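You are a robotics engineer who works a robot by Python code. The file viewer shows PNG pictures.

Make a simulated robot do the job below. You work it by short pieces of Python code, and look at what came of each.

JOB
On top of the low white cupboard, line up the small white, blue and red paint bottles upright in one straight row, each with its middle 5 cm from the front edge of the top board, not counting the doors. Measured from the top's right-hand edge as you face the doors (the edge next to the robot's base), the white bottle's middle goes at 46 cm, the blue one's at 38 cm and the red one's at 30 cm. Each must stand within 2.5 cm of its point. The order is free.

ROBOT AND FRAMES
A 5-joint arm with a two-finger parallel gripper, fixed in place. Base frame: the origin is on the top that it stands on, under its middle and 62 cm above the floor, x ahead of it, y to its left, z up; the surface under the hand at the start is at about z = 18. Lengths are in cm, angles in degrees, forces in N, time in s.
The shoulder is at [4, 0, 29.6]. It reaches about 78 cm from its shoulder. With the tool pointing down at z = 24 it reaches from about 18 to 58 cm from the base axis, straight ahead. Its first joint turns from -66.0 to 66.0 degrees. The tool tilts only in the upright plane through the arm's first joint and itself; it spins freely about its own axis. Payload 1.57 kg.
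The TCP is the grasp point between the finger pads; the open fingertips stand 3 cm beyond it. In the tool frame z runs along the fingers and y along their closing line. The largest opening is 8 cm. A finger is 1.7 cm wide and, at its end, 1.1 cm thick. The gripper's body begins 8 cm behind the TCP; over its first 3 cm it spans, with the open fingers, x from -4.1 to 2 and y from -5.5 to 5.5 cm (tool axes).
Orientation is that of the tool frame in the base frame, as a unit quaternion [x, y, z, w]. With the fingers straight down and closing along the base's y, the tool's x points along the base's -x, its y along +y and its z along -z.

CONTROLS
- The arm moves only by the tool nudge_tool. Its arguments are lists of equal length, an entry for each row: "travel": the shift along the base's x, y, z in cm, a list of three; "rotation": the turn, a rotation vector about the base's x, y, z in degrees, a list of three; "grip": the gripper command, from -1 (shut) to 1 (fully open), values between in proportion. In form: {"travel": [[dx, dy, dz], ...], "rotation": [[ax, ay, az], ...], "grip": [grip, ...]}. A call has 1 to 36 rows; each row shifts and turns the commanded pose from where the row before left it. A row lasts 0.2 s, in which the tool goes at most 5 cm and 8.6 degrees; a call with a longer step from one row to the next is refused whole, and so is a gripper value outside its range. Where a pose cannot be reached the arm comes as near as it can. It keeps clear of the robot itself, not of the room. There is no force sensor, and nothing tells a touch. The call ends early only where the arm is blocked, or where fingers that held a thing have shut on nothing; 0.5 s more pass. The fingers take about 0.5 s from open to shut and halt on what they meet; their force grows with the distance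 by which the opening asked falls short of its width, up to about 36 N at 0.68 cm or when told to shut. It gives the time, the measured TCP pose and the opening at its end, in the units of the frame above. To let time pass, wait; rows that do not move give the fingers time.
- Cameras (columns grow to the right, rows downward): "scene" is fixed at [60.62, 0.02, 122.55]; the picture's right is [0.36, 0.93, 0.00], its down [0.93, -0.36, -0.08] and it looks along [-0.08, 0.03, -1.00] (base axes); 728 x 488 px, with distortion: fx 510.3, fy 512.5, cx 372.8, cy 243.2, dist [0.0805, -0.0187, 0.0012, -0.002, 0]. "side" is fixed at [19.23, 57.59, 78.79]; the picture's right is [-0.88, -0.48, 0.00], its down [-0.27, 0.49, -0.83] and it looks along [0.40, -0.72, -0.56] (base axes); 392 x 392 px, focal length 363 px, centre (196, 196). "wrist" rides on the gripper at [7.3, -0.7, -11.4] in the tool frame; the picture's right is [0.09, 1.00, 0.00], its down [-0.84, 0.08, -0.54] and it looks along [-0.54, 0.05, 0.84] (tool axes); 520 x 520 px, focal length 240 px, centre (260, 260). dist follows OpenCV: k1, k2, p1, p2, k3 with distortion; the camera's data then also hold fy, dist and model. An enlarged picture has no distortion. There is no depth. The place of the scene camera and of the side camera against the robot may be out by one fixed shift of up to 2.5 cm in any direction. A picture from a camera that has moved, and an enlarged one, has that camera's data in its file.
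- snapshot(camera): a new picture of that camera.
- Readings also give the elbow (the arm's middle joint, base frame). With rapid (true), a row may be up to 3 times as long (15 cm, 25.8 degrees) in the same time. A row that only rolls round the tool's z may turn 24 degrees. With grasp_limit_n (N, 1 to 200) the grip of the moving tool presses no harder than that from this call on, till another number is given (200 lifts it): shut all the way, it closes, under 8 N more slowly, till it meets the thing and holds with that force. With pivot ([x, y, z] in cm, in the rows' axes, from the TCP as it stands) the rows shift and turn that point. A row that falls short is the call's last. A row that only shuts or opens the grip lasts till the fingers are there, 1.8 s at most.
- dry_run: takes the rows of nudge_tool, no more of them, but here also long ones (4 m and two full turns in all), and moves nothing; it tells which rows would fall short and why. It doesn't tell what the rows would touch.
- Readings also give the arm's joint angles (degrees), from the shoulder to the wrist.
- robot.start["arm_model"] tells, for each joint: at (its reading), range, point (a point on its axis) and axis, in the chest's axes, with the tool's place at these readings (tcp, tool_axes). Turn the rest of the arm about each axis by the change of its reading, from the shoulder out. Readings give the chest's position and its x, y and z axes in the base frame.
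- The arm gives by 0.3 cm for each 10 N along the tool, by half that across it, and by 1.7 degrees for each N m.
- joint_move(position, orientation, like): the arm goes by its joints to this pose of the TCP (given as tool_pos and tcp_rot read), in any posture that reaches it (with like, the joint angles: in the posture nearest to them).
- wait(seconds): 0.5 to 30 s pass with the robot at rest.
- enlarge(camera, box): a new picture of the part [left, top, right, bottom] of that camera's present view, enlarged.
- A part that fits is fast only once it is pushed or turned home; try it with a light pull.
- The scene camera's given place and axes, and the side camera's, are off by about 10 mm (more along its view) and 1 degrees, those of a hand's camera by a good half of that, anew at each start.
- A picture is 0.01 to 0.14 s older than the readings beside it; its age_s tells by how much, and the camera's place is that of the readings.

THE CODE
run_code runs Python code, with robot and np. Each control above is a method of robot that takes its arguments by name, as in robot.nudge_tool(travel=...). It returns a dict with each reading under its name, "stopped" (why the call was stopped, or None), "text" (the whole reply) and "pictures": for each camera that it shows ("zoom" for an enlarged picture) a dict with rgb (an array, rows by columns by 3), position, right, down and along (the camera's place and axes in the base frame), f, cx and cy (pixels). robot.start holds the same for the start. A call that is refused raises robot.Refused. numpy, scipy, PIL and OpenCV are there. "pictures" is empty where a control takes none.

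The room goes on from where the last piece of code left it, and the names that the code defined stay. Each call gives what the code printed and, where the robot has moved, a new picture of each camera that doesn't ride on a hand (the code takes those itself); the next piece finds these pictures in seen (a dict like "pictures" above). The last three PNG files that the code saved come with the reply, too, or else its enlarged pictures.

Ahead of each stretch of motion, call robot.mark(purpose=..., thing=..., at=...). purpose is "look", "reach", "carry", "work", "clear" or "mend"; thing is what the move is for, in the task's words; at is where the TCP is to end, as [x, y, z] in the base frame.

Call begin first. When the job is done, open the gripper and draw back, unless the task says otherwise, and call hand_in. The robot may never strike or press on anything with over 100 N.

Request:
begin()

```text
The code runs in /workdir/runs/start0.
clock: 0.0
tool_pos: [36.57, 0.26, 37.38]
tcp_rot: [0.0, 1.0, -0.001, 0.001]
gripper_width: 8.01
joint angles: [-0.4, 0.2, 0.0, 87.7, 0.0, 92.1, 0.4]
elbow: [6.44, -0.15, 55.38]
chest position: [0.11, 0.06, 29.5]
chest axes: [[1.0, 0.0, 0.0], [0.0, 1.0, 0.0], [0.0, 0.0, 1.0]]
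at 0 s; pictures: scene, side
```

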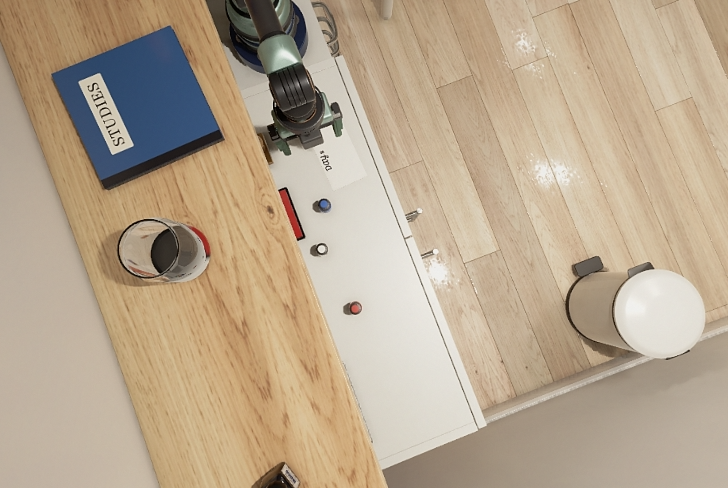

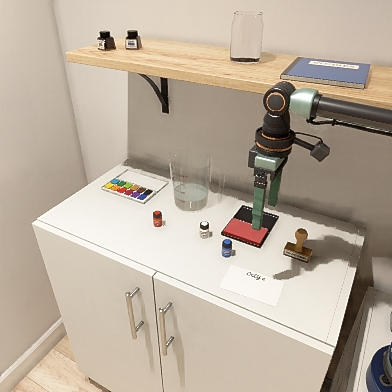

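```python
import json
print({k:v for k,v in robot.start.items() if k not in ('pictures',)})
for c,p in robot.start['pictures'].items():
    print(c,{k:v for k,v in p.items() if k!='rgb'})
from PIL import Image
w0=robot.snapshot(camera='wrist')
print({k:v for k,v in w0['pictures']['wrist'].items() if k!='rgb'})
Image.fromarray(w0['pictures']['wrist']['rgb']).resize((1040,1040),Image.LANCZOS).save('w0.png')
z1=robot.enlarge(camera='scene',box=[220,20,520,340])
z2=robot.enlarge(camera='side',box=[130,150,330,320])
for z,n in((z1,'z1'),(z2,'z2')):
    p=z['pictures']['zoom'];print({k:v for k,v in p.items() if k!='rgb'},p['rgb'].shape)
    Image.fromarray(p['rgb']).save(n+'.png')
```

```text
{'stopped': None, 'text': 'clock: 0.0\ntool_pos: [36.57, 0.26, 37.38]\ntcp_rot: [0.0, 1.0, -0.001, 0.001]\ngripper_width: 8.01\njoint angles: [-0.4, 0.2, 0.0, 87.7, 0.0, 92.1, 0.4]\nelbow: [6.44, -0.15, 55.38]\nchest position: [0.11, 0.06, 29.5]\nchest axes: [[1.0, 0.0, 0.0], [0.0, 1.0, 0.0], [0.0, 0.0, 1.0]]', 'clock': 0.0, 'tool_pos': [36.57, 0.26, 37.38], 'tcp_rot': [0.0, 1.0, -0.001, 0.001], 'gripper_width': 8.01, 'joint angles': [-0.4, 0.2, 0.0, 87.7, 0.0, 92.1, 0.4], 'elbow': [6.44, -0.15, 55.38], 'chest position': [0.11, 0.06, 29.5], 'chest axes': [[1.0, 0.0, 0.0], [0.0, 1.0, 0.0], [0.0, 0.0, 1.0]], 'arm_model': {'at': [-0.39, 0.16, 0.0, 87.72, 0.0, 92.12, 0.4], 'range': [[-64.0, 64.0], [-84.0, 118.0], [0.0, 0.0], [2.0, 147.0], [0.0, 0.0], [-107.0, 124.0], [-172.0, 172.0]], 'point': [[0.0, 0.0, -10.6], [4.0, 0.03, 0.0], [4.02, 0.03, 7.73], [6.46, 0.04, 25.75], [16.04, 0.11, 28.5], [36.59, 0.25, 29.25], [36.59, 0.25, 23.25]], 'axis': [[0.0, 0.0, -1.0], [-0.0068, 1.0, 0.0], [0.0, 0.0, 0.0], [-0.0068, 1.0, 0.0], [0.0, 0.0, 0.0], [-0.0068, 1.0, 0.0], [-0.0001, 0.0, -1.0]], 'slides': [False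, False, False, False, False, False, False], 'tcp': [36.58, 0.25, 7.75], 'tool_axes': [[-1.0, 0.0001, 0.0001], [0.0001, 1.0, 0.0], [-0.0001, 0.0, -1.0]]}}
scene {'position': array([6.0620e+01, 2.0000e-02, 1.2255e+02]), 'right': array([0.3628, 0.9319, 0.    ]), 'down': array([ 0.9287, -0.3615, -0.0827]), 'along': array([-0.077 ,  0.03  , -0.9966]), 'f': 510.3, 'cx': 372.8, 'cy': 243.2, 'fy': 512.5, 'dist': array([ 0.0805, -0.0187,  0.0012, -0.002 ,  0.    ]), 'model': 'radial', 'age_s': 0.079}
wrist {'position': array([29.23, -0.36, 48.82]), 'right': array([-0.0922,  0.9958, -0.0011]), 'down': array([0.8368, 0.0781, 0.5419]), 'along': array([ 0.5396,  0.0491, -0.8405]), 'f': 239.5, 'cx': 260.0, 'cy': 260.0, 'age_s': 0.034}
side {'position': array([19.23, 57.59, 78.79]), 'right': array([-0.8759, -0.4825,  0.    ]), 'down': array([-0.271 ,  0.4919, -0.8274]), 'along': array([ 0.3993, -0.7247, -0.5615]), 'f': 362.9, 'cx': 196.0, 'cy': 196.0, 'age_s': 0.074}
{'position': array([29.23, -0.36, 48.82]), 'right': array([-0.0922,  0.9958, -0.0011]), 'down': array([0.8368, 0.0781, 0.5419]), 'along': array([ 0.5396,  0.0491, -0.8405]), 'f': 239.5, 'cx': 260.0, 'cy': 260.0, 'age_s': 0.034}
{'position': array([6.0620e+01, 2.0000e-02, 1.2255e+02]), 'right': array([0.3628, 0.9319, 0.    ]), 'down': array([ 0.9287, -0.3615, -0.0827]), 'along': array([-0.077 ,  0.03  , -0.9966]), 'f': 785.2, 'cx': 367.7, 'cy': 337.5, 'age_s': 0.079} (485, 728, 3)
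{'position': array([19.23, 57.59, 78.79]), 'right': array([-0.8759, -0.4825,  0.    ]), 'down': array([-0.271 ,  0.4919, -0.8274]), 'along': array([ 0.3993, -0.7247, -0.5615]), 'f': 711.2, 'cx': 129.4, 'cy': 119.6, 'age_s': 0.074} (392, 392, 3)
at 0 s; pictures: w0.png, z1.png, z2.png
```

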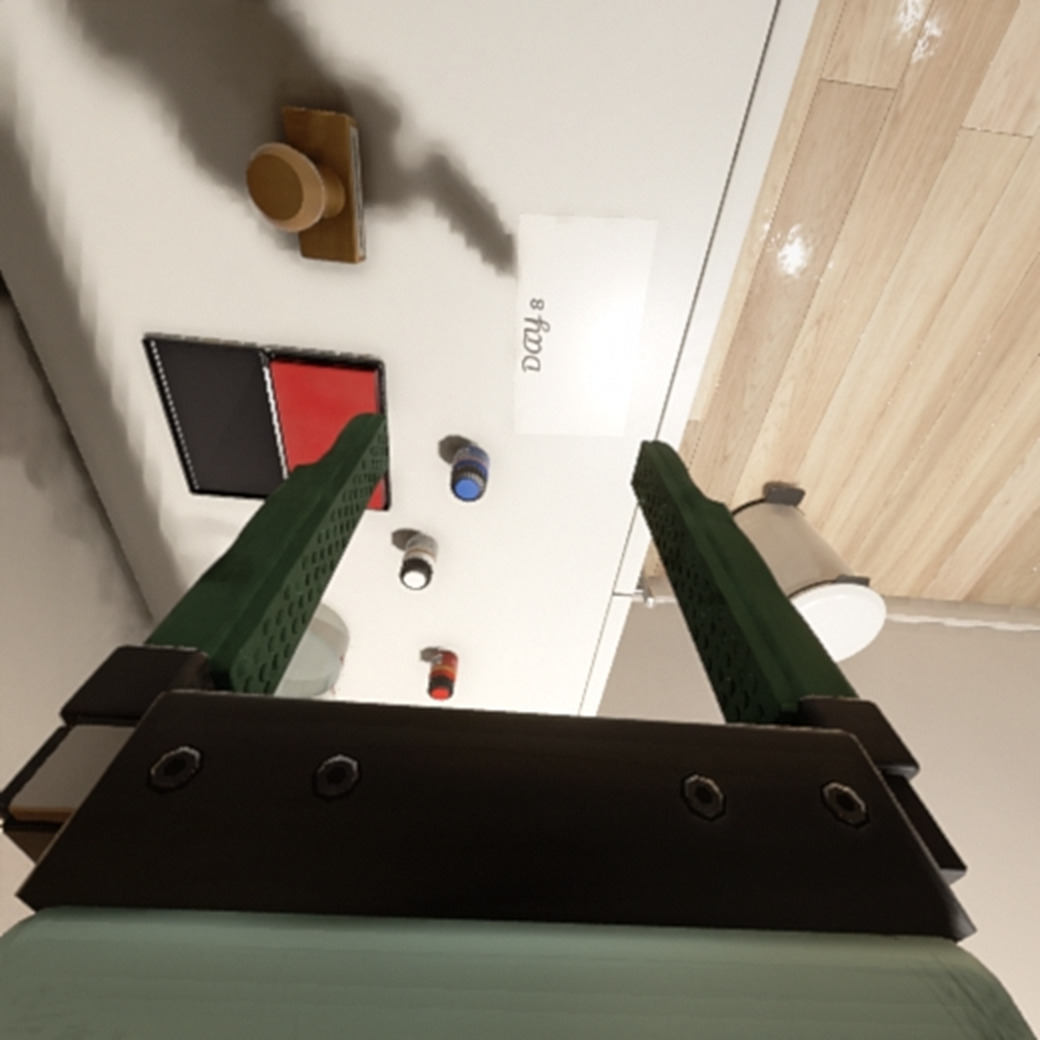

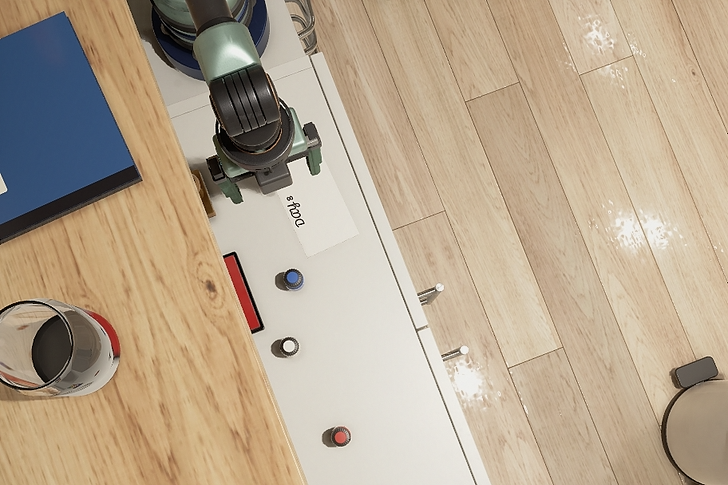

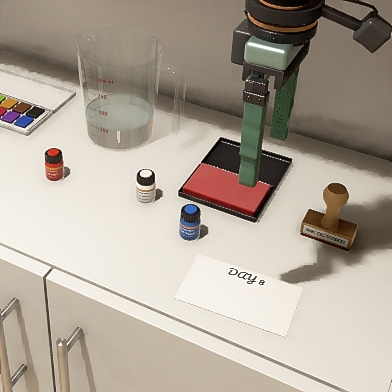

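```python
Z={}
def zoom(name,cam,box,scale=1):
    z=robot.enlarge(camera=cam,box=box)['pictures']['zoom']
    Z[name]=z
    im=Image.fromarray(z['rgb'])
    if scale!=1: im=im.resize((int(im.width*scale),int(im.height*scale)),Image.LANCZOS)
    im.save(name+'.png')
    print(name,z['rgb'].shape,z['f'],z['cx'],z['cy'])
    return z
zoom('sc_corner','scene',[235,20,385,120],1.5)
zoom('sc_bot','scene',[250,185,460,325],1.5)
zoom('sc_far','scene',[360,380,510,480],1.5)
```

```text
sc_corner (485, 728, 3) 2503.0 668.1 1078.9
sc_bot (485, 728, 3) 1776.3 424.8 202.1
sc_far (485, 728, 3) 2500.3 61.9 -655.1
at 0 s; pictures: sc_corner.png, sc_bot.png, sc_far.png
```

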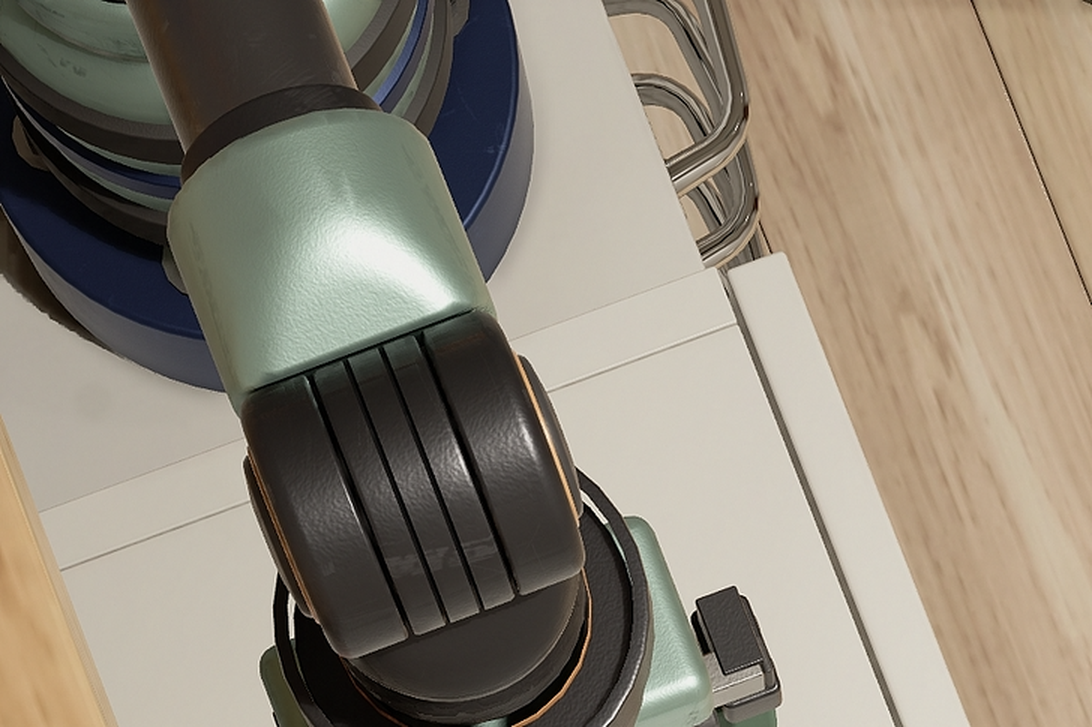

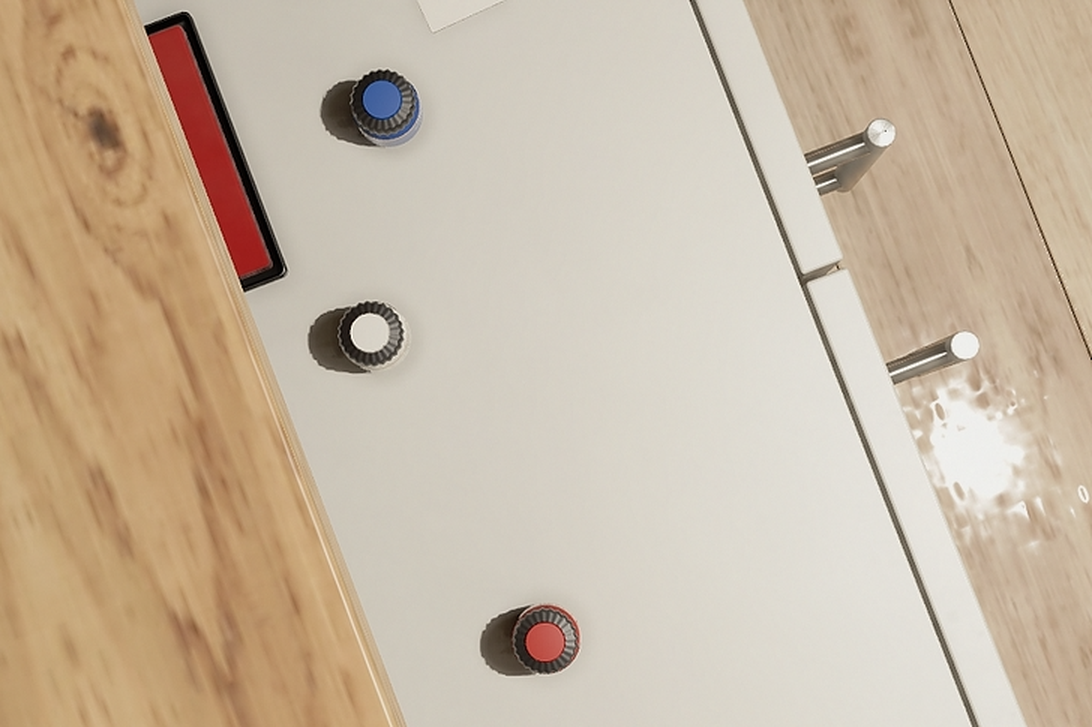

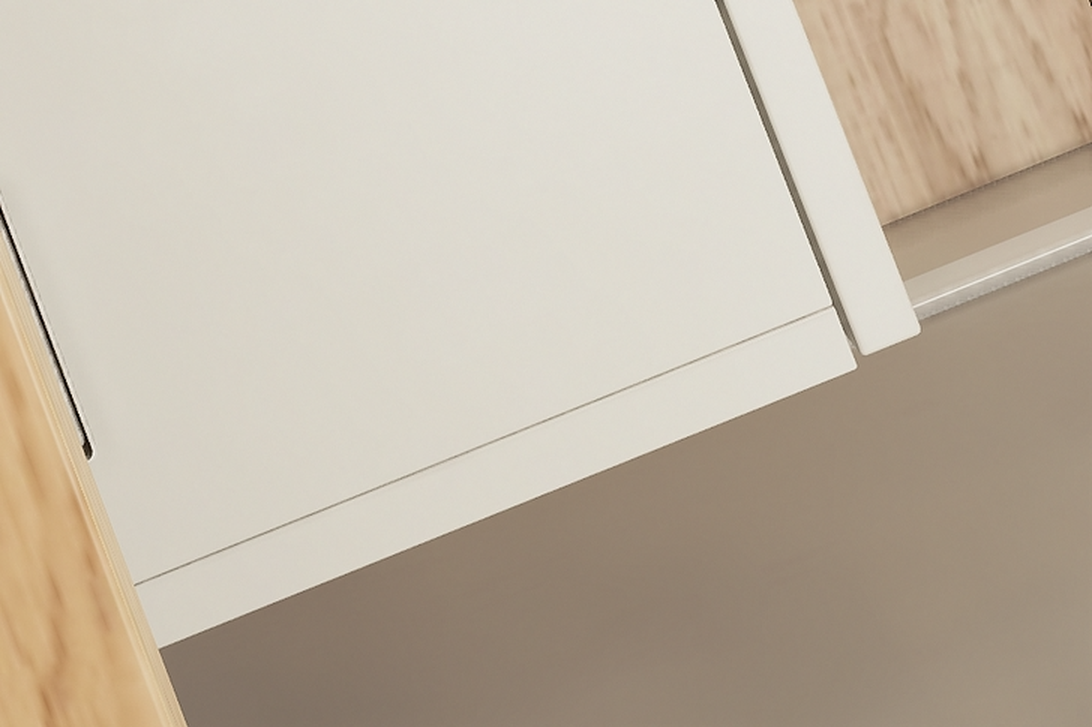

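```python
zoom('sd_corner','side',[260,230,392,362],2.5)
zoom('sd_bot','side',[140,180,245,285],2.5)
zoom('sd_far','side',[20,140,150,270],2.5)
```

```text
sd_corner (392, 392, 3) 1077.6 -190.1 -101.0
sd_bot (392, 392, 3) 1354.7 209.1 59.7
sd_far (392, 392, 3) 1094.2 530.7 168.9
at 0 s; pictures: sd_corner.png, sd_bot.png, sd_far.png
```

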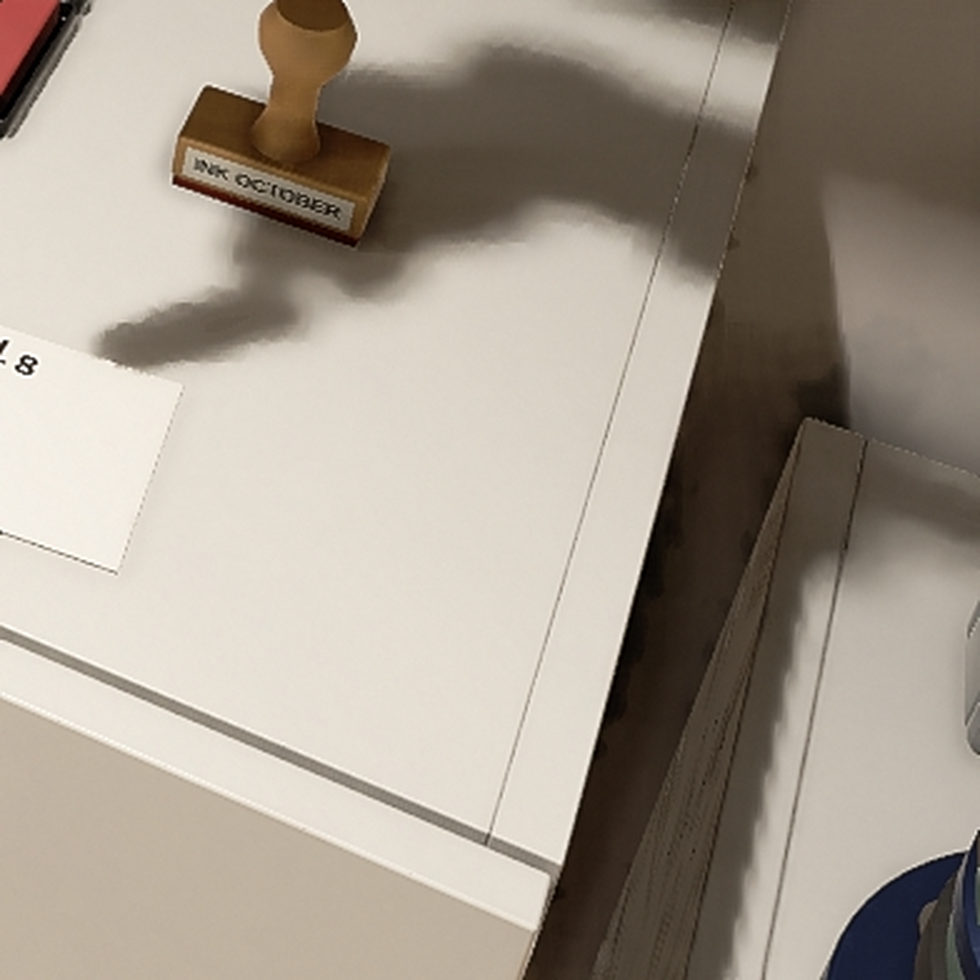

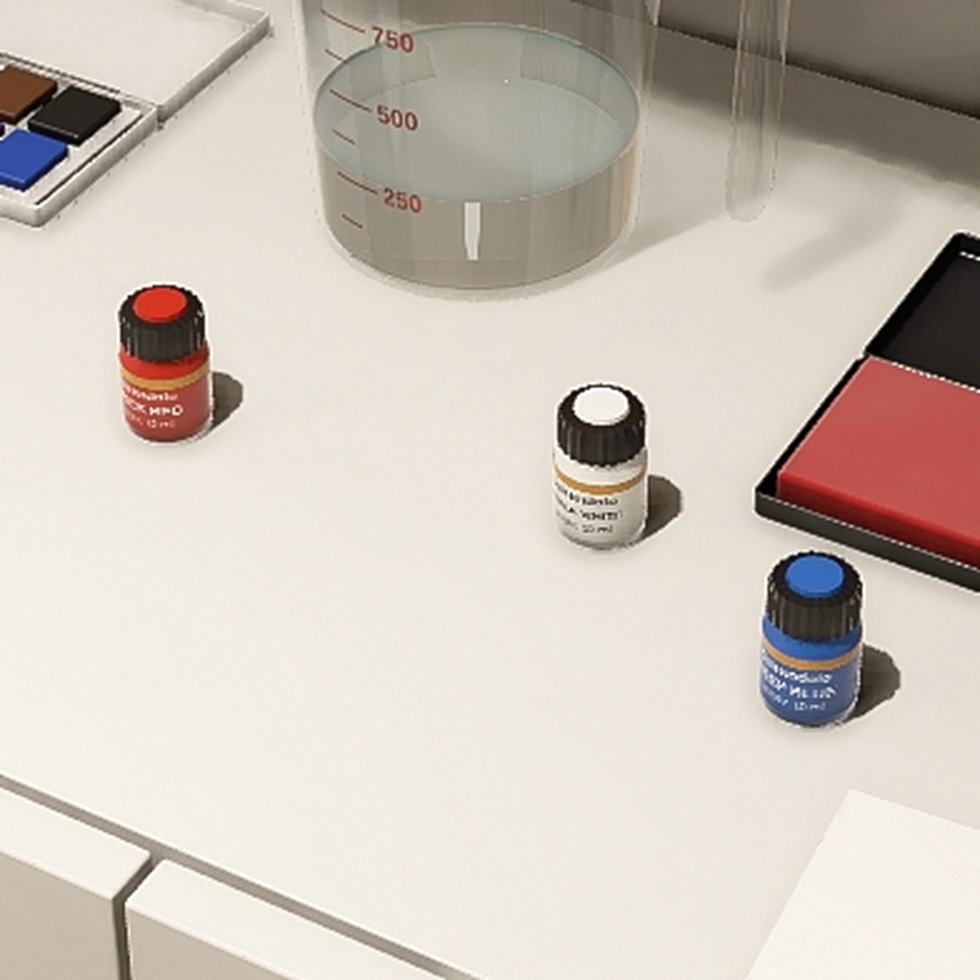

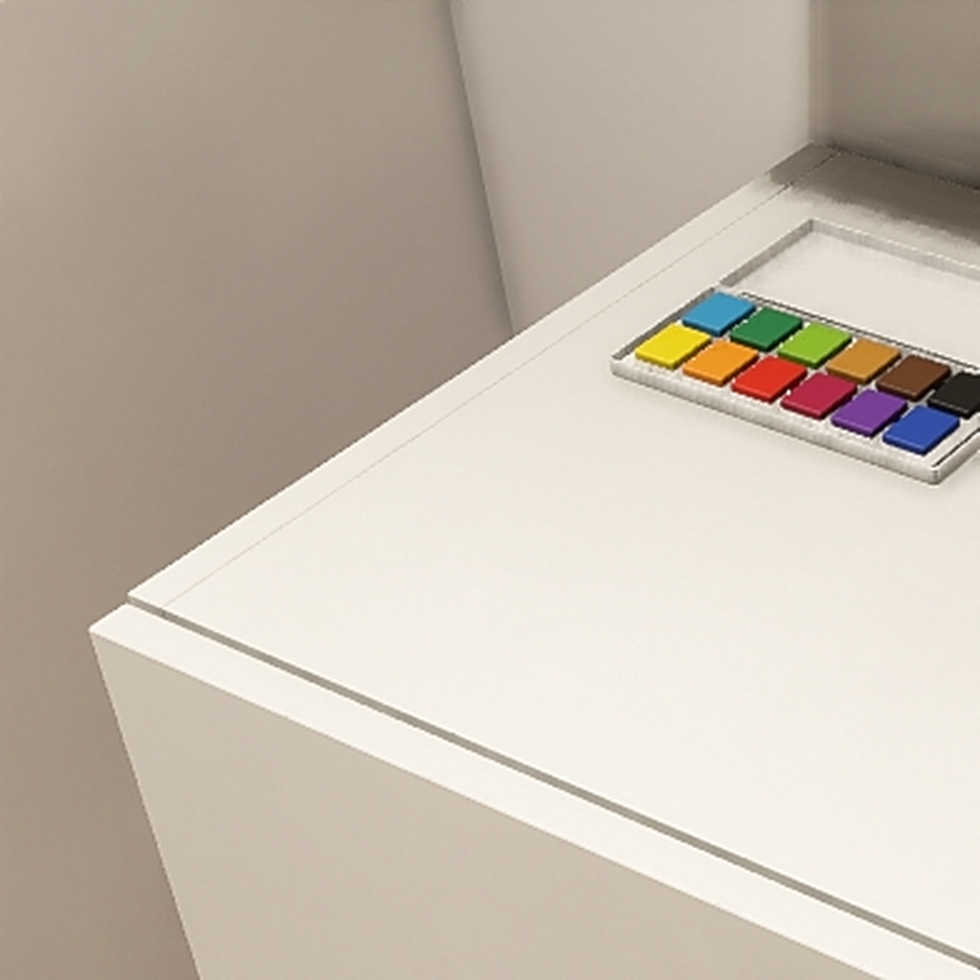

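```python
zoom('w_bot','wrist',[170,190,340,360],2)
zoom('w_card','wrist',[240,0,440,200],2)
zoom('sd_card','side',[200,230,300,330],2.5)
```

```text
w_bot (520, 520, 3) 732.5 275.3 214.1
w_card (520, 520, 3) 622.6 52.0 676.0
sd_card (392, 392, 3) 1422.4 -15.7 -133.3
at 0 s; pictures: w_bot.png, w_card.png, sd_card.png
```

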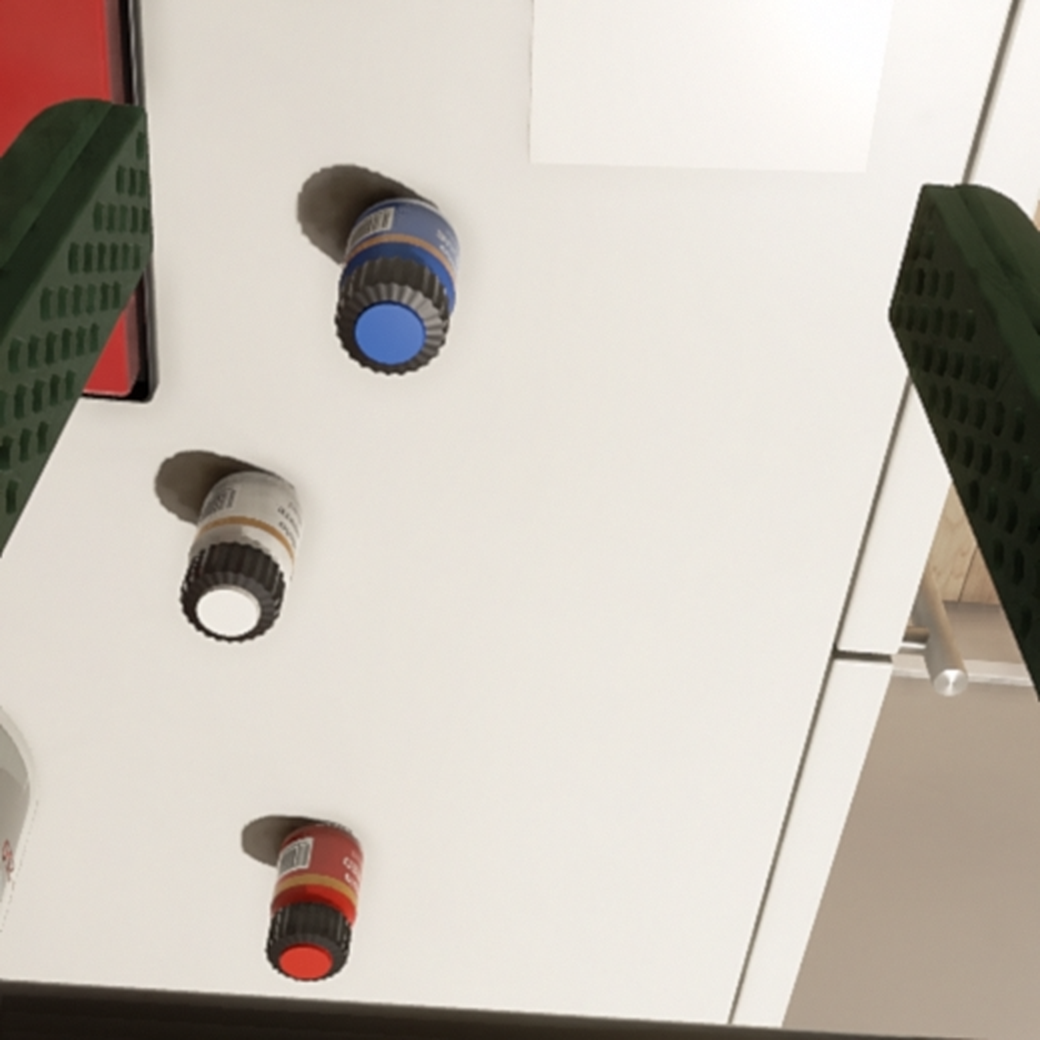

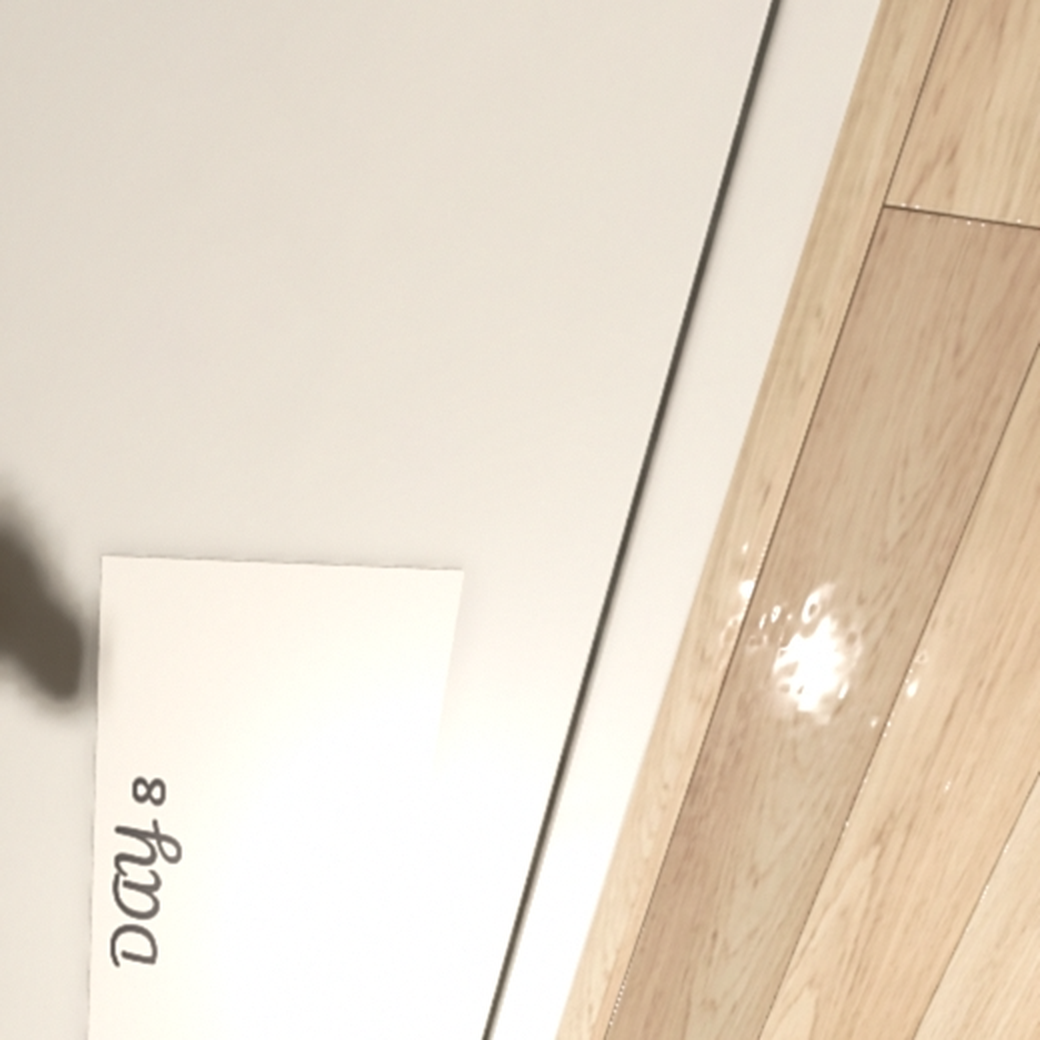

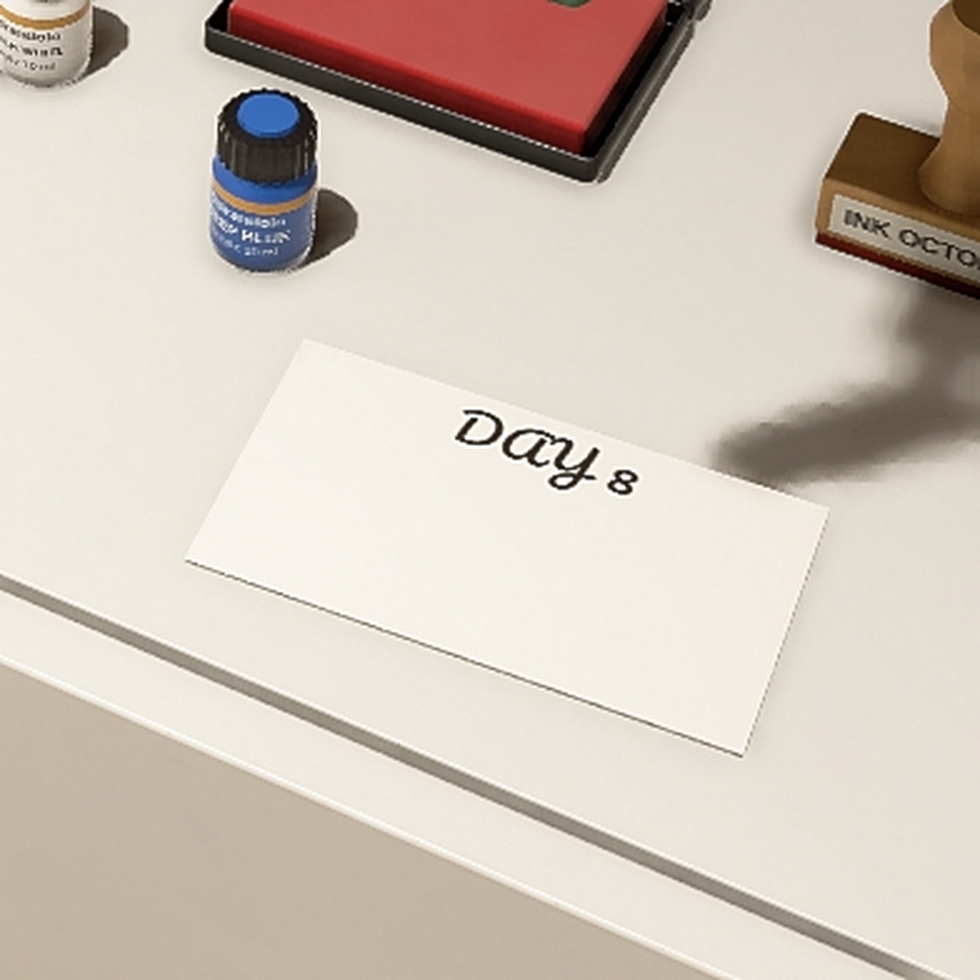

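```python
zoom('sc_card','scene',[255,100,405,200],1.5)
zoom('sd_grip','side',[225,140,325,240],2.5)
zoom('w_fing','wrist',[160,190,360,260],2)
```

```text
sc_card (485, 728, 3) 2488.4 570.8 692.9
sd_grip (392, 392, 3) 1422.4 -113.7 219.5
w_fing (520, 520, 3) 622.6 260.0 351.0
at 0 s; pictures: sc_card.png, sd_grip.png, w_fing.png
```

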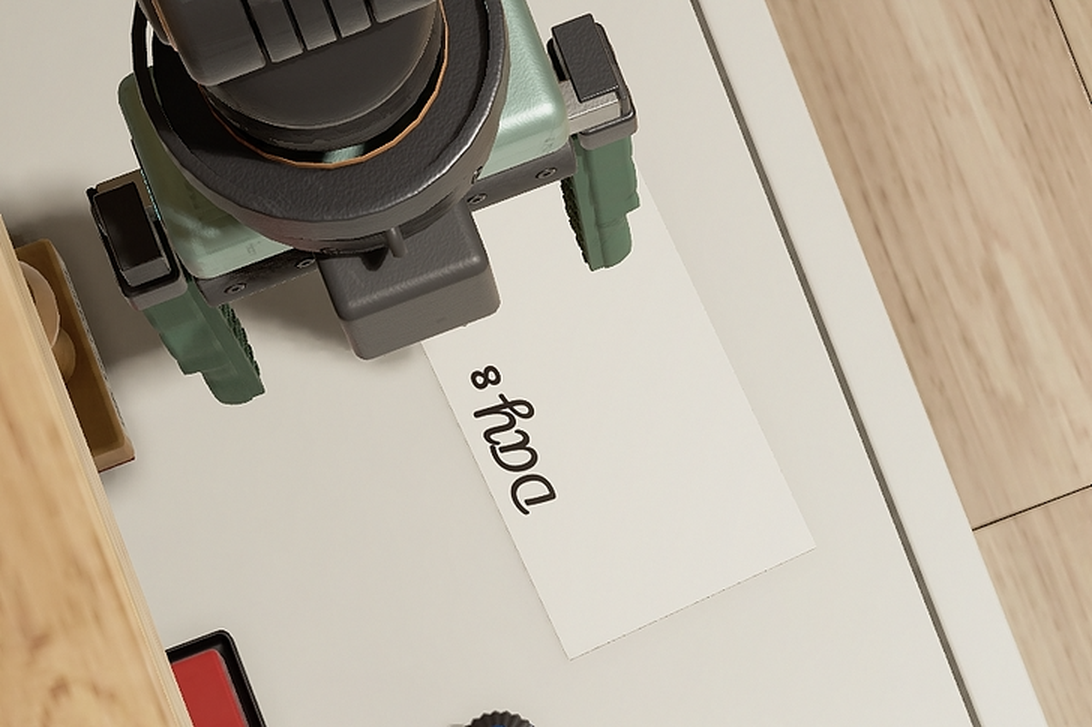

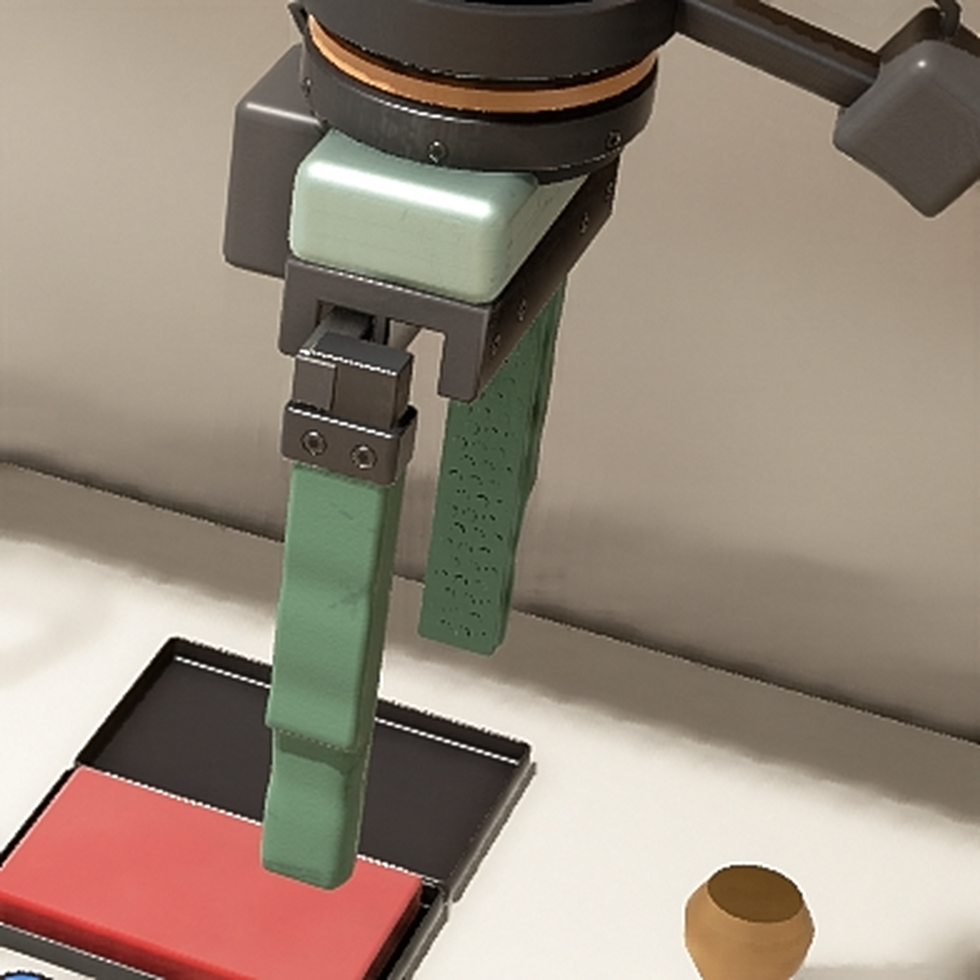

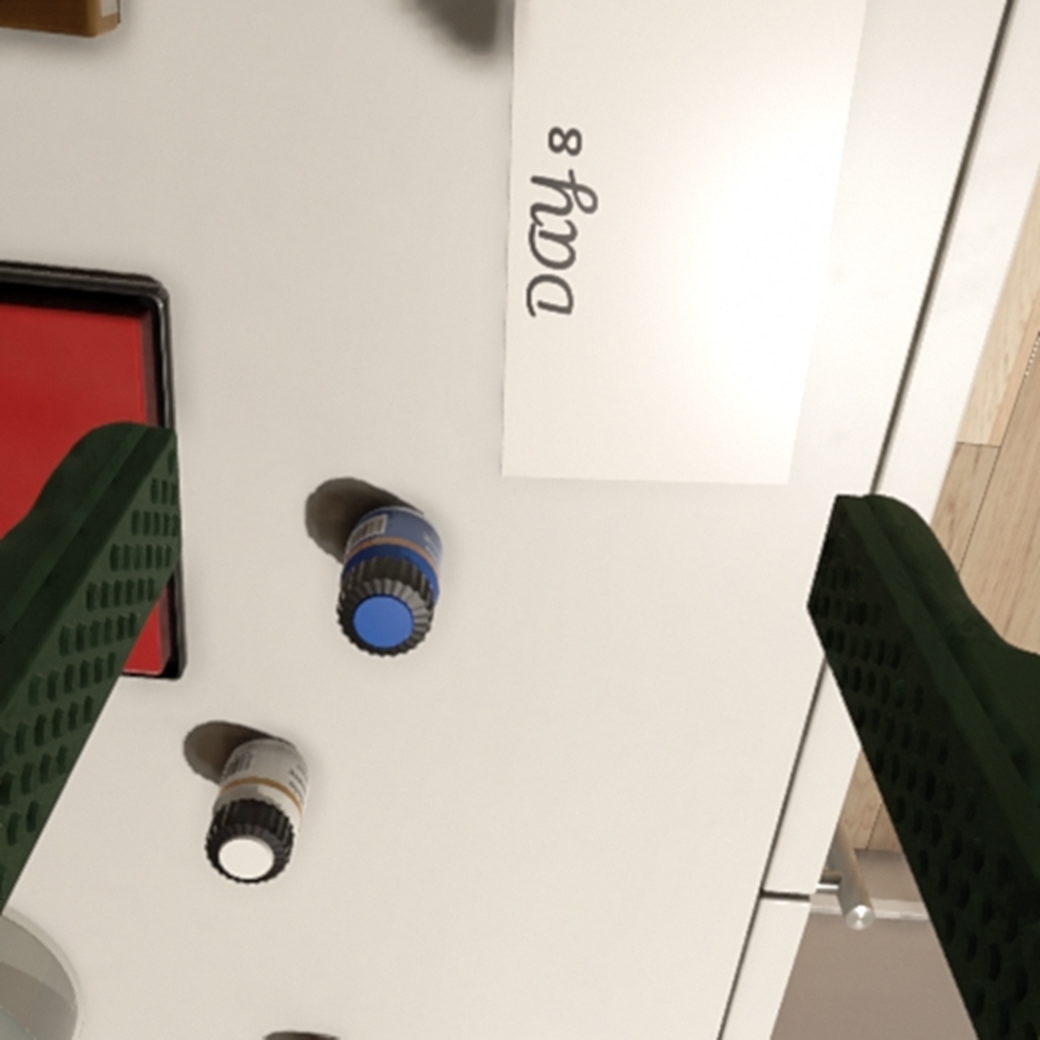

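```python
from scipy.optimize import least_squares
from scipy.spatial.transform import Rotation as Rot
SC={'sc':1.5,'sd':2.5,'w_':2}
obs=[]
def add(name,pts,s=None):
    s=s or SC[name[:2]]
    for k,(u,v) in pts.items(): obs.append((name,k,u/s,v/s))
add('sc_corner',dict(cR=(716,267),sR=(738,323),dR=(785,252)))
add('sc_far',dict(cL=(857,368),sL=(833,306),dL=(920,331)))
add('sc_bot',dict(blue=(382,99),white=(370,333),red=(545,642),A=(434,32),h2=(964,345)))
add('sc_card',dict(A=(570,659),B=(816,547),e8=(486,377),fmF=(264,394),fpF=(592,270)))
add('sd_corner',dict(cR=(562,863),sR=(490,832),dR=(535,932),C=(182,385),D=(117,573)))
add('sd_far',dict(cL=(128,594),sL=(163,608),dL=(90,628)))
add('sd_bot',dict(red=(160,303),white=(601,405),blue=(815,575),A=(850,790)))
add('sd_card',dict(A=(305,339),B=(186,560),C=(829,511),D=(744,756),e8=(622,482)))
add('sd_grip',dict(fmF=(419,634),fmN=(493,654)))
add('w_bot',dict(blue=(390,333),white=(228,611),red=(305,962),A=(531,162),B=(866,171),h2=(950,682)))
add('w_card',dict(C=(103,556),D=(463,570),e8=(149,791)))
add('w_fing',dict(fmN=(176,431),fmF=(180,545),fpN=(836,496),fpF=(808,606)))
tcp0=np.array(robot.start['tool_pos']);R0=Rot.from_quat(robot.start['tcp_rot']).as_matrix()
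POSE={n:(tcp0,R0) for n in Z}
def ray(z,u,v):
    d=z['right']*(u-z['cx'])/z['f']+z['down']*(v-z['cy'])/z['f']+z['along'];return z['position'],d/np.linalg.norm(d)
def tri(rs):
    A=np.zeros((3,3));b=np.zeros(3)
    for p,d in rs:
        M=np.eye(3)-np.outer(d,d);A+=M;b+=M@p
    return np.linalg.solve(A,b)
for k in sorted(set(o[1] for o in obs)):
    rs=[ray(Z[n],u,v) for n,kk,u,v in obs if kk==k]
    if len(rs)>1:
        X=tri(rs);print(k,X.round(2),[round(float(np.linalg.norm(np.cross(X-p,d))),2) for p,d in rs])
def cam(name,c):
    z=Z[name];R=np.array([z['right'],z['down'],z['along']]).T
    i={'sc':0,'sd':1,'w_':2}[name[:2]]
    e=c[6*i:6*i+6]
    p=z['position']+R@e[:3]+(c[18:21] if i<2 else 0)
    return p,R@Rot.from_rotvec(np.radians(e[3:])).as_matrix(),z
def proj(name,c,X):
    p,R,z=cam(name,c);q=R.T@(np.array(X)-p);return np.array([z['cx']+z['f']*q[0]/q[2],z['cy']+z['f']*q[1]/q[2]])
FING={'fmF':(-1,-1),'fmN':(1,-1),'fpF':(-1,1),'fpN':(1,1)}
TOP=['A','B','C','D','e8','cR','cL','sR','sL']
def bundle(verbose=True):
    names=sorted(set(o[1] for o in obs)-set(FING))
    X0=[tri([ray(Z[n],u,v) for n,kk,u,v in obs if kk==k]) for k in names]
    x0=np.r_[np.zeros(21),18,4.2,0.75,3.0,np.ravel(X0)]
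    def res(x):
        c=x[:21];zt,hb,fw,fl=x[21:25];P=dict(zip(names,x[25:].reshape(-1,3)));r=[]
        for n,k,u,v in obs:
            if k in FING:
                t,R=POSE[n];X=t+R@np.array([FING[k][0]*fw,FING[k][1]*4.0,fl]);sg=0.1
            else: X=P[k];sg=0.05 if k not in('cR','cL','dR','dL','sR','sL') else 0.12
            p,R,z=cam(n,c);d=(R.T@(X-p))[2]
            r+=list((proj(n,c,X)-[u,v])*d/z['f']/sg)
        r+=list(c/np.array([.6,.6,1,.6,.6,.6]*2+[.35,.35,.5,.35,.35,.35]+[1.2]*3))
        r+=[(P[k][2]-zt)/0.04 for k in TOP]+[(P[k][2]-zt-hb)/0.03 for k in P if k.rstrip('0123456789') in('red','white','blue')]
        r+=[(zt-18)/0.5,(fw-0.8)/0.1,(fl-3)/0.2]
        return np.array(r)
    s=least_squares(res,x0)
    cov=np.linalg.inv(s.jac.T@s.jac);sd=np.sqrt(np.diag(cov))
    P=dict(zip(names,s.x[25:].reshape(-1,3)))
    if verbose:
        print('cost',s.cost,'cams',s.x[:21].round(2));print('zt,hb,fw,fl',s.x[21:25].round(2),sd[21:25].round(2))
        for k,e in zip(names,sd[25:].reshape(-1,3)): print(k,P[k].round(2),e.round(2))
        r=s.fun[:2*len(obs)].reshape(-1,2)
        print([(o[0],o[1],x.round(1)) for o,x in zip(obs,r) if np.abs(x).max()>1.5])
    return s.x[:21],s.x[21:25],P
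c,g,P=bundle()
```

```text
A [40.71  0.2  19.01] [1.13, 1.18, 0.9, 0.88, 0.8]
B [40.35  7.63 19.13] [1.17, 0.86, 0.67]
C [29.07 -0.45 18.19] [0.13, 0.16, 0.28]
D [28.58  7.04 18.19] [0.15, 0.18, 0.33]
blue [43.19 -2.4  23.11] [1.18, 0.87, 0.53]
cL [94.75  9.51 17.93] [0.48, 0.48]
cR [14.84 10.   18.96] [1.23, 1.23]
dL [94.49 11.48 17.84] [0.46, 0.46]
dR [15.02 12.03 18.71] [1.23, 1.23]
e8 [32.74  0.9  19.23] [1.47, 0.88, 0.83]
fmF [35.44 -4.09 35.3 ] [1.27, 0.82, 0.64]
fmN [34.55 -3.89 34.74] [0.28, 0.28]
fpF [35.08  3.28 37.39] [0.1, 0.1]
h2 [58.75 14.76 15.35] [0.15, 0.15]
red [64.03 -4.14 22.56] [0.85, 0.68, 0.24]
sL [92.97  9.5  17.97] [0.46, 0.46]
sR [16.6  10.01 18.98] [1.22, 1.22]
white [51.1  -5.95 22.85] [1.09, 0.78, 0.42]
cost 11.822094927407969 cams [ 0.14  0.03  1.67 -0.77  0.69  0.01 -0.16 -0.44 -0.21  0.15 -0.08  0.08
  0.11  0.49  0.57 -0.47  0.18 -0.27  1.05  0.22 -0.78]
zt,hb,fw,fl [18.11  3.99  0.8   3.01] [0.26 0.08 0.04 0.17]
A [42.84  0.61 18.13] [0.1  0.09 0.26]
B [42.34  8.07 18.11] [0.1  0.1  0.26]
C [30.33 -0.2  18.11] [0.08 0.09 0.26]
D [29.82  7.27 18.1 ] [0.09 0.1  0.26]
blue [45.23 -2.06 22.11] [0.11 0.08 0.24]
cL [96.47 10.01 18.11] [0.56 0.28 0.26]
cR [17.32 10.47 18.11] [0.19 0.16 0.26]
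dL [96.29 11.94 17.87] [0.57 0.29 0.33]
dR [17.48 12.44 17.73] [0.19 0.18 0.34]
e8 [34.66  1.27 18.12] [0.07 0.08 0.26]
h2 [61.52 15.92 13.34] [0.26 0.19 0.34]
red [66.04 -3.68 22.11] [0.27 0.15 0.24]
sL [94.72 10.   18.11] [0.55 0.28 0.26]
sR [19.06 10.46 18.11] [0.17 0.16 0.26]
white [53.15 -5.58 22.1 ] [0.17 0.11 0.24]
[]
at 0 s; pictures: none, as the robot has not moved
```

```python
zoom('sd_all','side',[0,0,392,392],2.5)
zoom('sc_all','scene',[100,0,560,488],1.5)
zoom('sd_jug','side',[150,130,250,230],2.5)
```

```text
sd_all (392, 392, 3) 362.9 196.0 196.0
sc_all (485, 728, 3) 518.6 366.8 242.2
sd_jug (392, 392, 3) 1422.4 180.3 258.7
at 0 s; pictures: sd_all.png, sc_all.png, sd_jug.png
```

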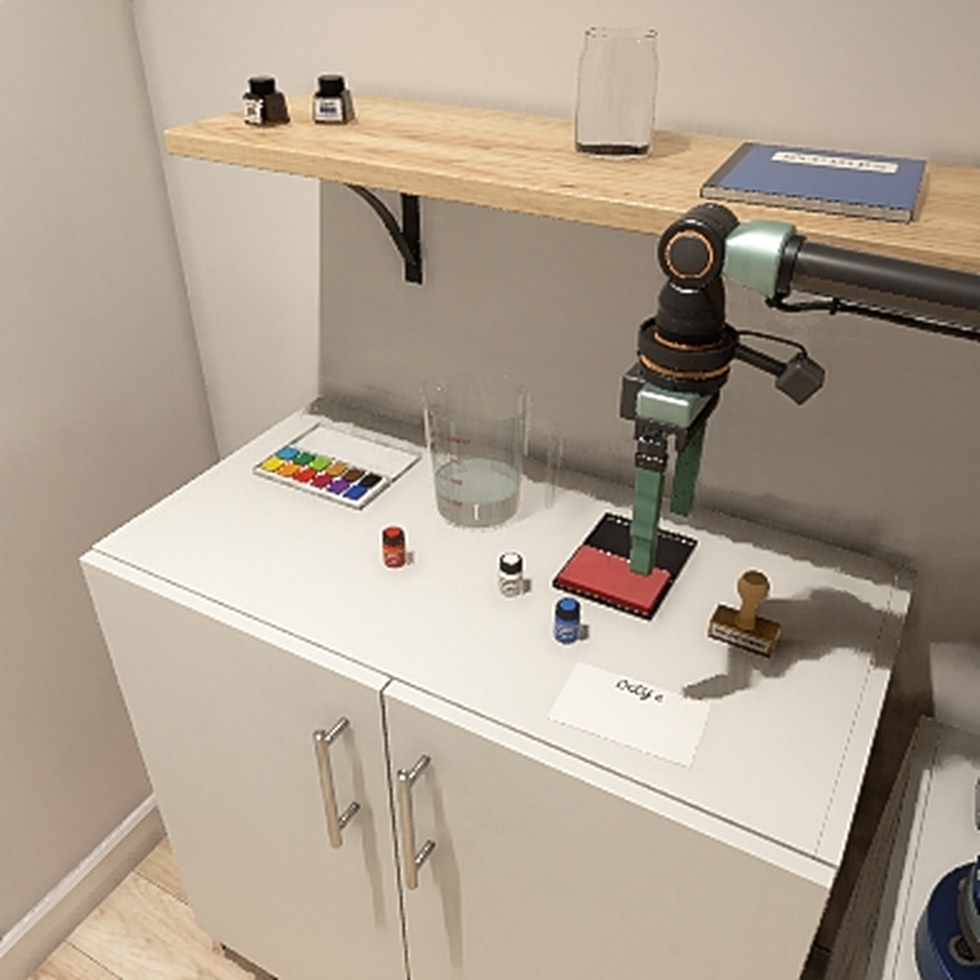

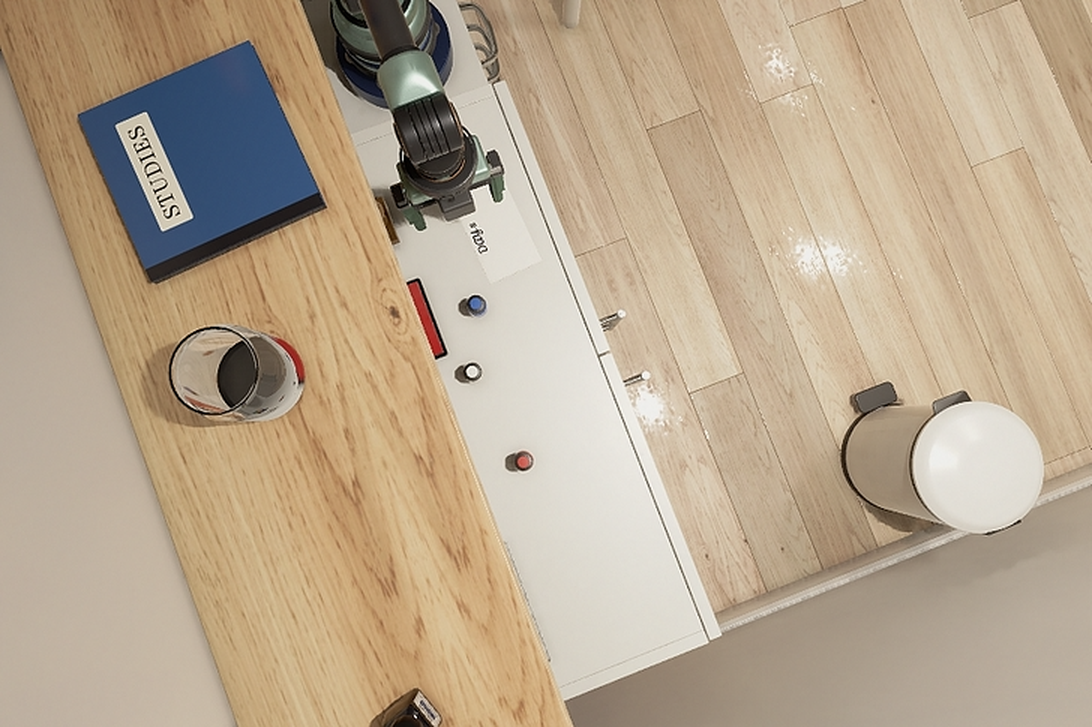

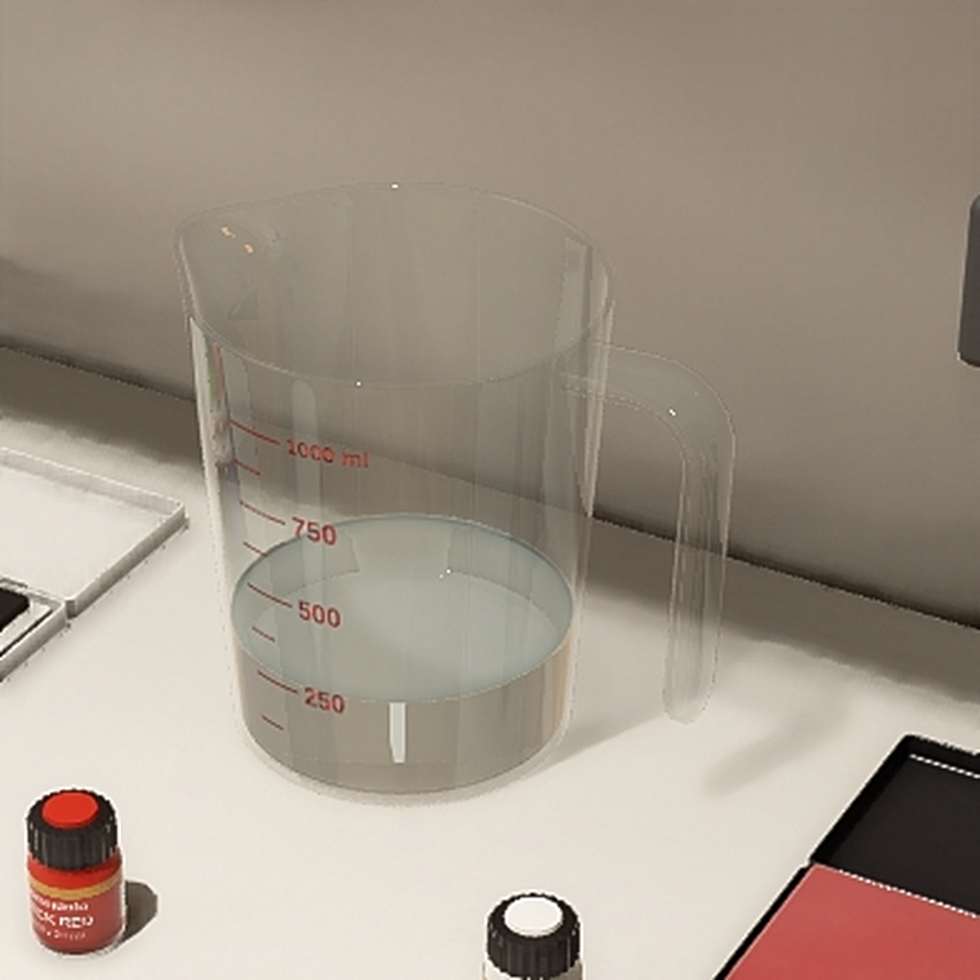

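```python
def cray(name,u,v,s=None):
    s=s or SC[name[:2]];p,R,z=cam(name,c);d=R@np.array([(u/s-z['cx'])/z['f'],(v/s-z['cy'])/z['f'],1]);return p,d/np.linalg.norm(d)
def onp(name,u,v,val,ax=2,s=None):
    p,d=cray(name,u,v,s);return p+d*(val-p[ax])/d[ax]
bk=tri([cray('sc_all',326,207),cray('sd_all',702,195)]);print('book',bk)
bk2=tri([cray('sc_all',249,41),cray('sd_all',913,210)]);print('book',bk2)
for z in (54,56,58,60):
    print(z,onp('sc_all',400,272,z).round(1),onp('sc_all',555,690,z).round(1),onp('sd_all',165,131,z).round(1),onp('sd_all',640,205,z).round(1))
print('jug base',onp('sd_jug',402,805,18.1),onp('sd_jug',235,700,18.1),onp('sd_jug',572,700,18.1))
print('jug rim near',[onp('sd_jug',400,385,z).round(1) for z in (32,33,34,35)])
print('handle',[onp('sd_jug',685,720,z).round(1) for z in (20,21,22)])
print('pad',onp('sc_bot',287,272,19.2),onp('sc_bot',190,12,19.2))
print('bottle widths: body',np.linalg.norm(onp('sd_card',210,225,19.5)-onp('sd_card',315,225,19.5)),'cap',np.linalg.norm(onp('sd_card',218,130,21.7)-onp('sd_card',319,130,21.7)))
print('base front',onp('sd_card',262,277,18.1))
print('front edge', [onp('w_card',771,0,18.1).round(2),onp('w_card',482,1038,18.1).round(2),onp('w_bot',833,650,18.1).round(2),onp('w_bot',729,1020,18.1).round(2)])
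print('stamp',tri([cray('sd_grip',752,893),ray(w0['pictures']['wrist'],276/2,186/2)]))
```

```text
book [39.70882905 -9.51105019 58.85361252]
book [ 25.17754213 -10.42224477  59.61727333]
54 [45.7 -6.3 54. ] [83.  -6.7 54. ] [107.6 -21.4  54. ] [ 48.3 -20.7  54. ]
56 [46.1 -6.1 56. ] [82.4 -6.5 56. ] [100.5 -14.9  56. ] [ 46.1 -14.2  56. ]
58 [46.6 -5.9 58. ] [81.7 -6.2 58. ] [93.4 -8.5 58. ] [43.8 -7.8 58. ]
60 [47.1 -5.7 60. ] [81.1 -6.  60. ] [86.3 -2.  60. ] [41.5 -1.4 60. ]
jug base [ 61.10059049 -12.75251292  18.1       ] [ 68.02945297 -14.9201804   18.1       ] [ 59.2507946  -19.72964463  18.1       ]
jug rim near [array([ 60.9, -12.6,  32. ]), array([ 60., -11.,  33.]), array([59.2, -9.5, 34. ]), array([58.3, -8. , 35. ])]
handle [array([ 54.7, -18. ,  20. ]), array([ 54.2, -16.7,  21. ]), array([ 53.6, -15.4,  22. ])]
pad [49.6110951  -7.85940243 19.2       ] [38.96080544 -7.76648253 19.2       ]
bottle widths: body 2.524969113489425 cap 2.4157180357572403
base front [44.63180526 -0.86067045 18.1       ]
front edge [array([21.22, 10.39, 18.1 ]), array([39.54, 10.28, 18.1 ]), array([56.4 , 10.23, 18.1 ]), array([73.15, 10.11, 18.1 ])]
stamp [ 29.83825994 -10.00437581  25.57809001]
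at 0 s; pictures: none, as the robot has not moved
```

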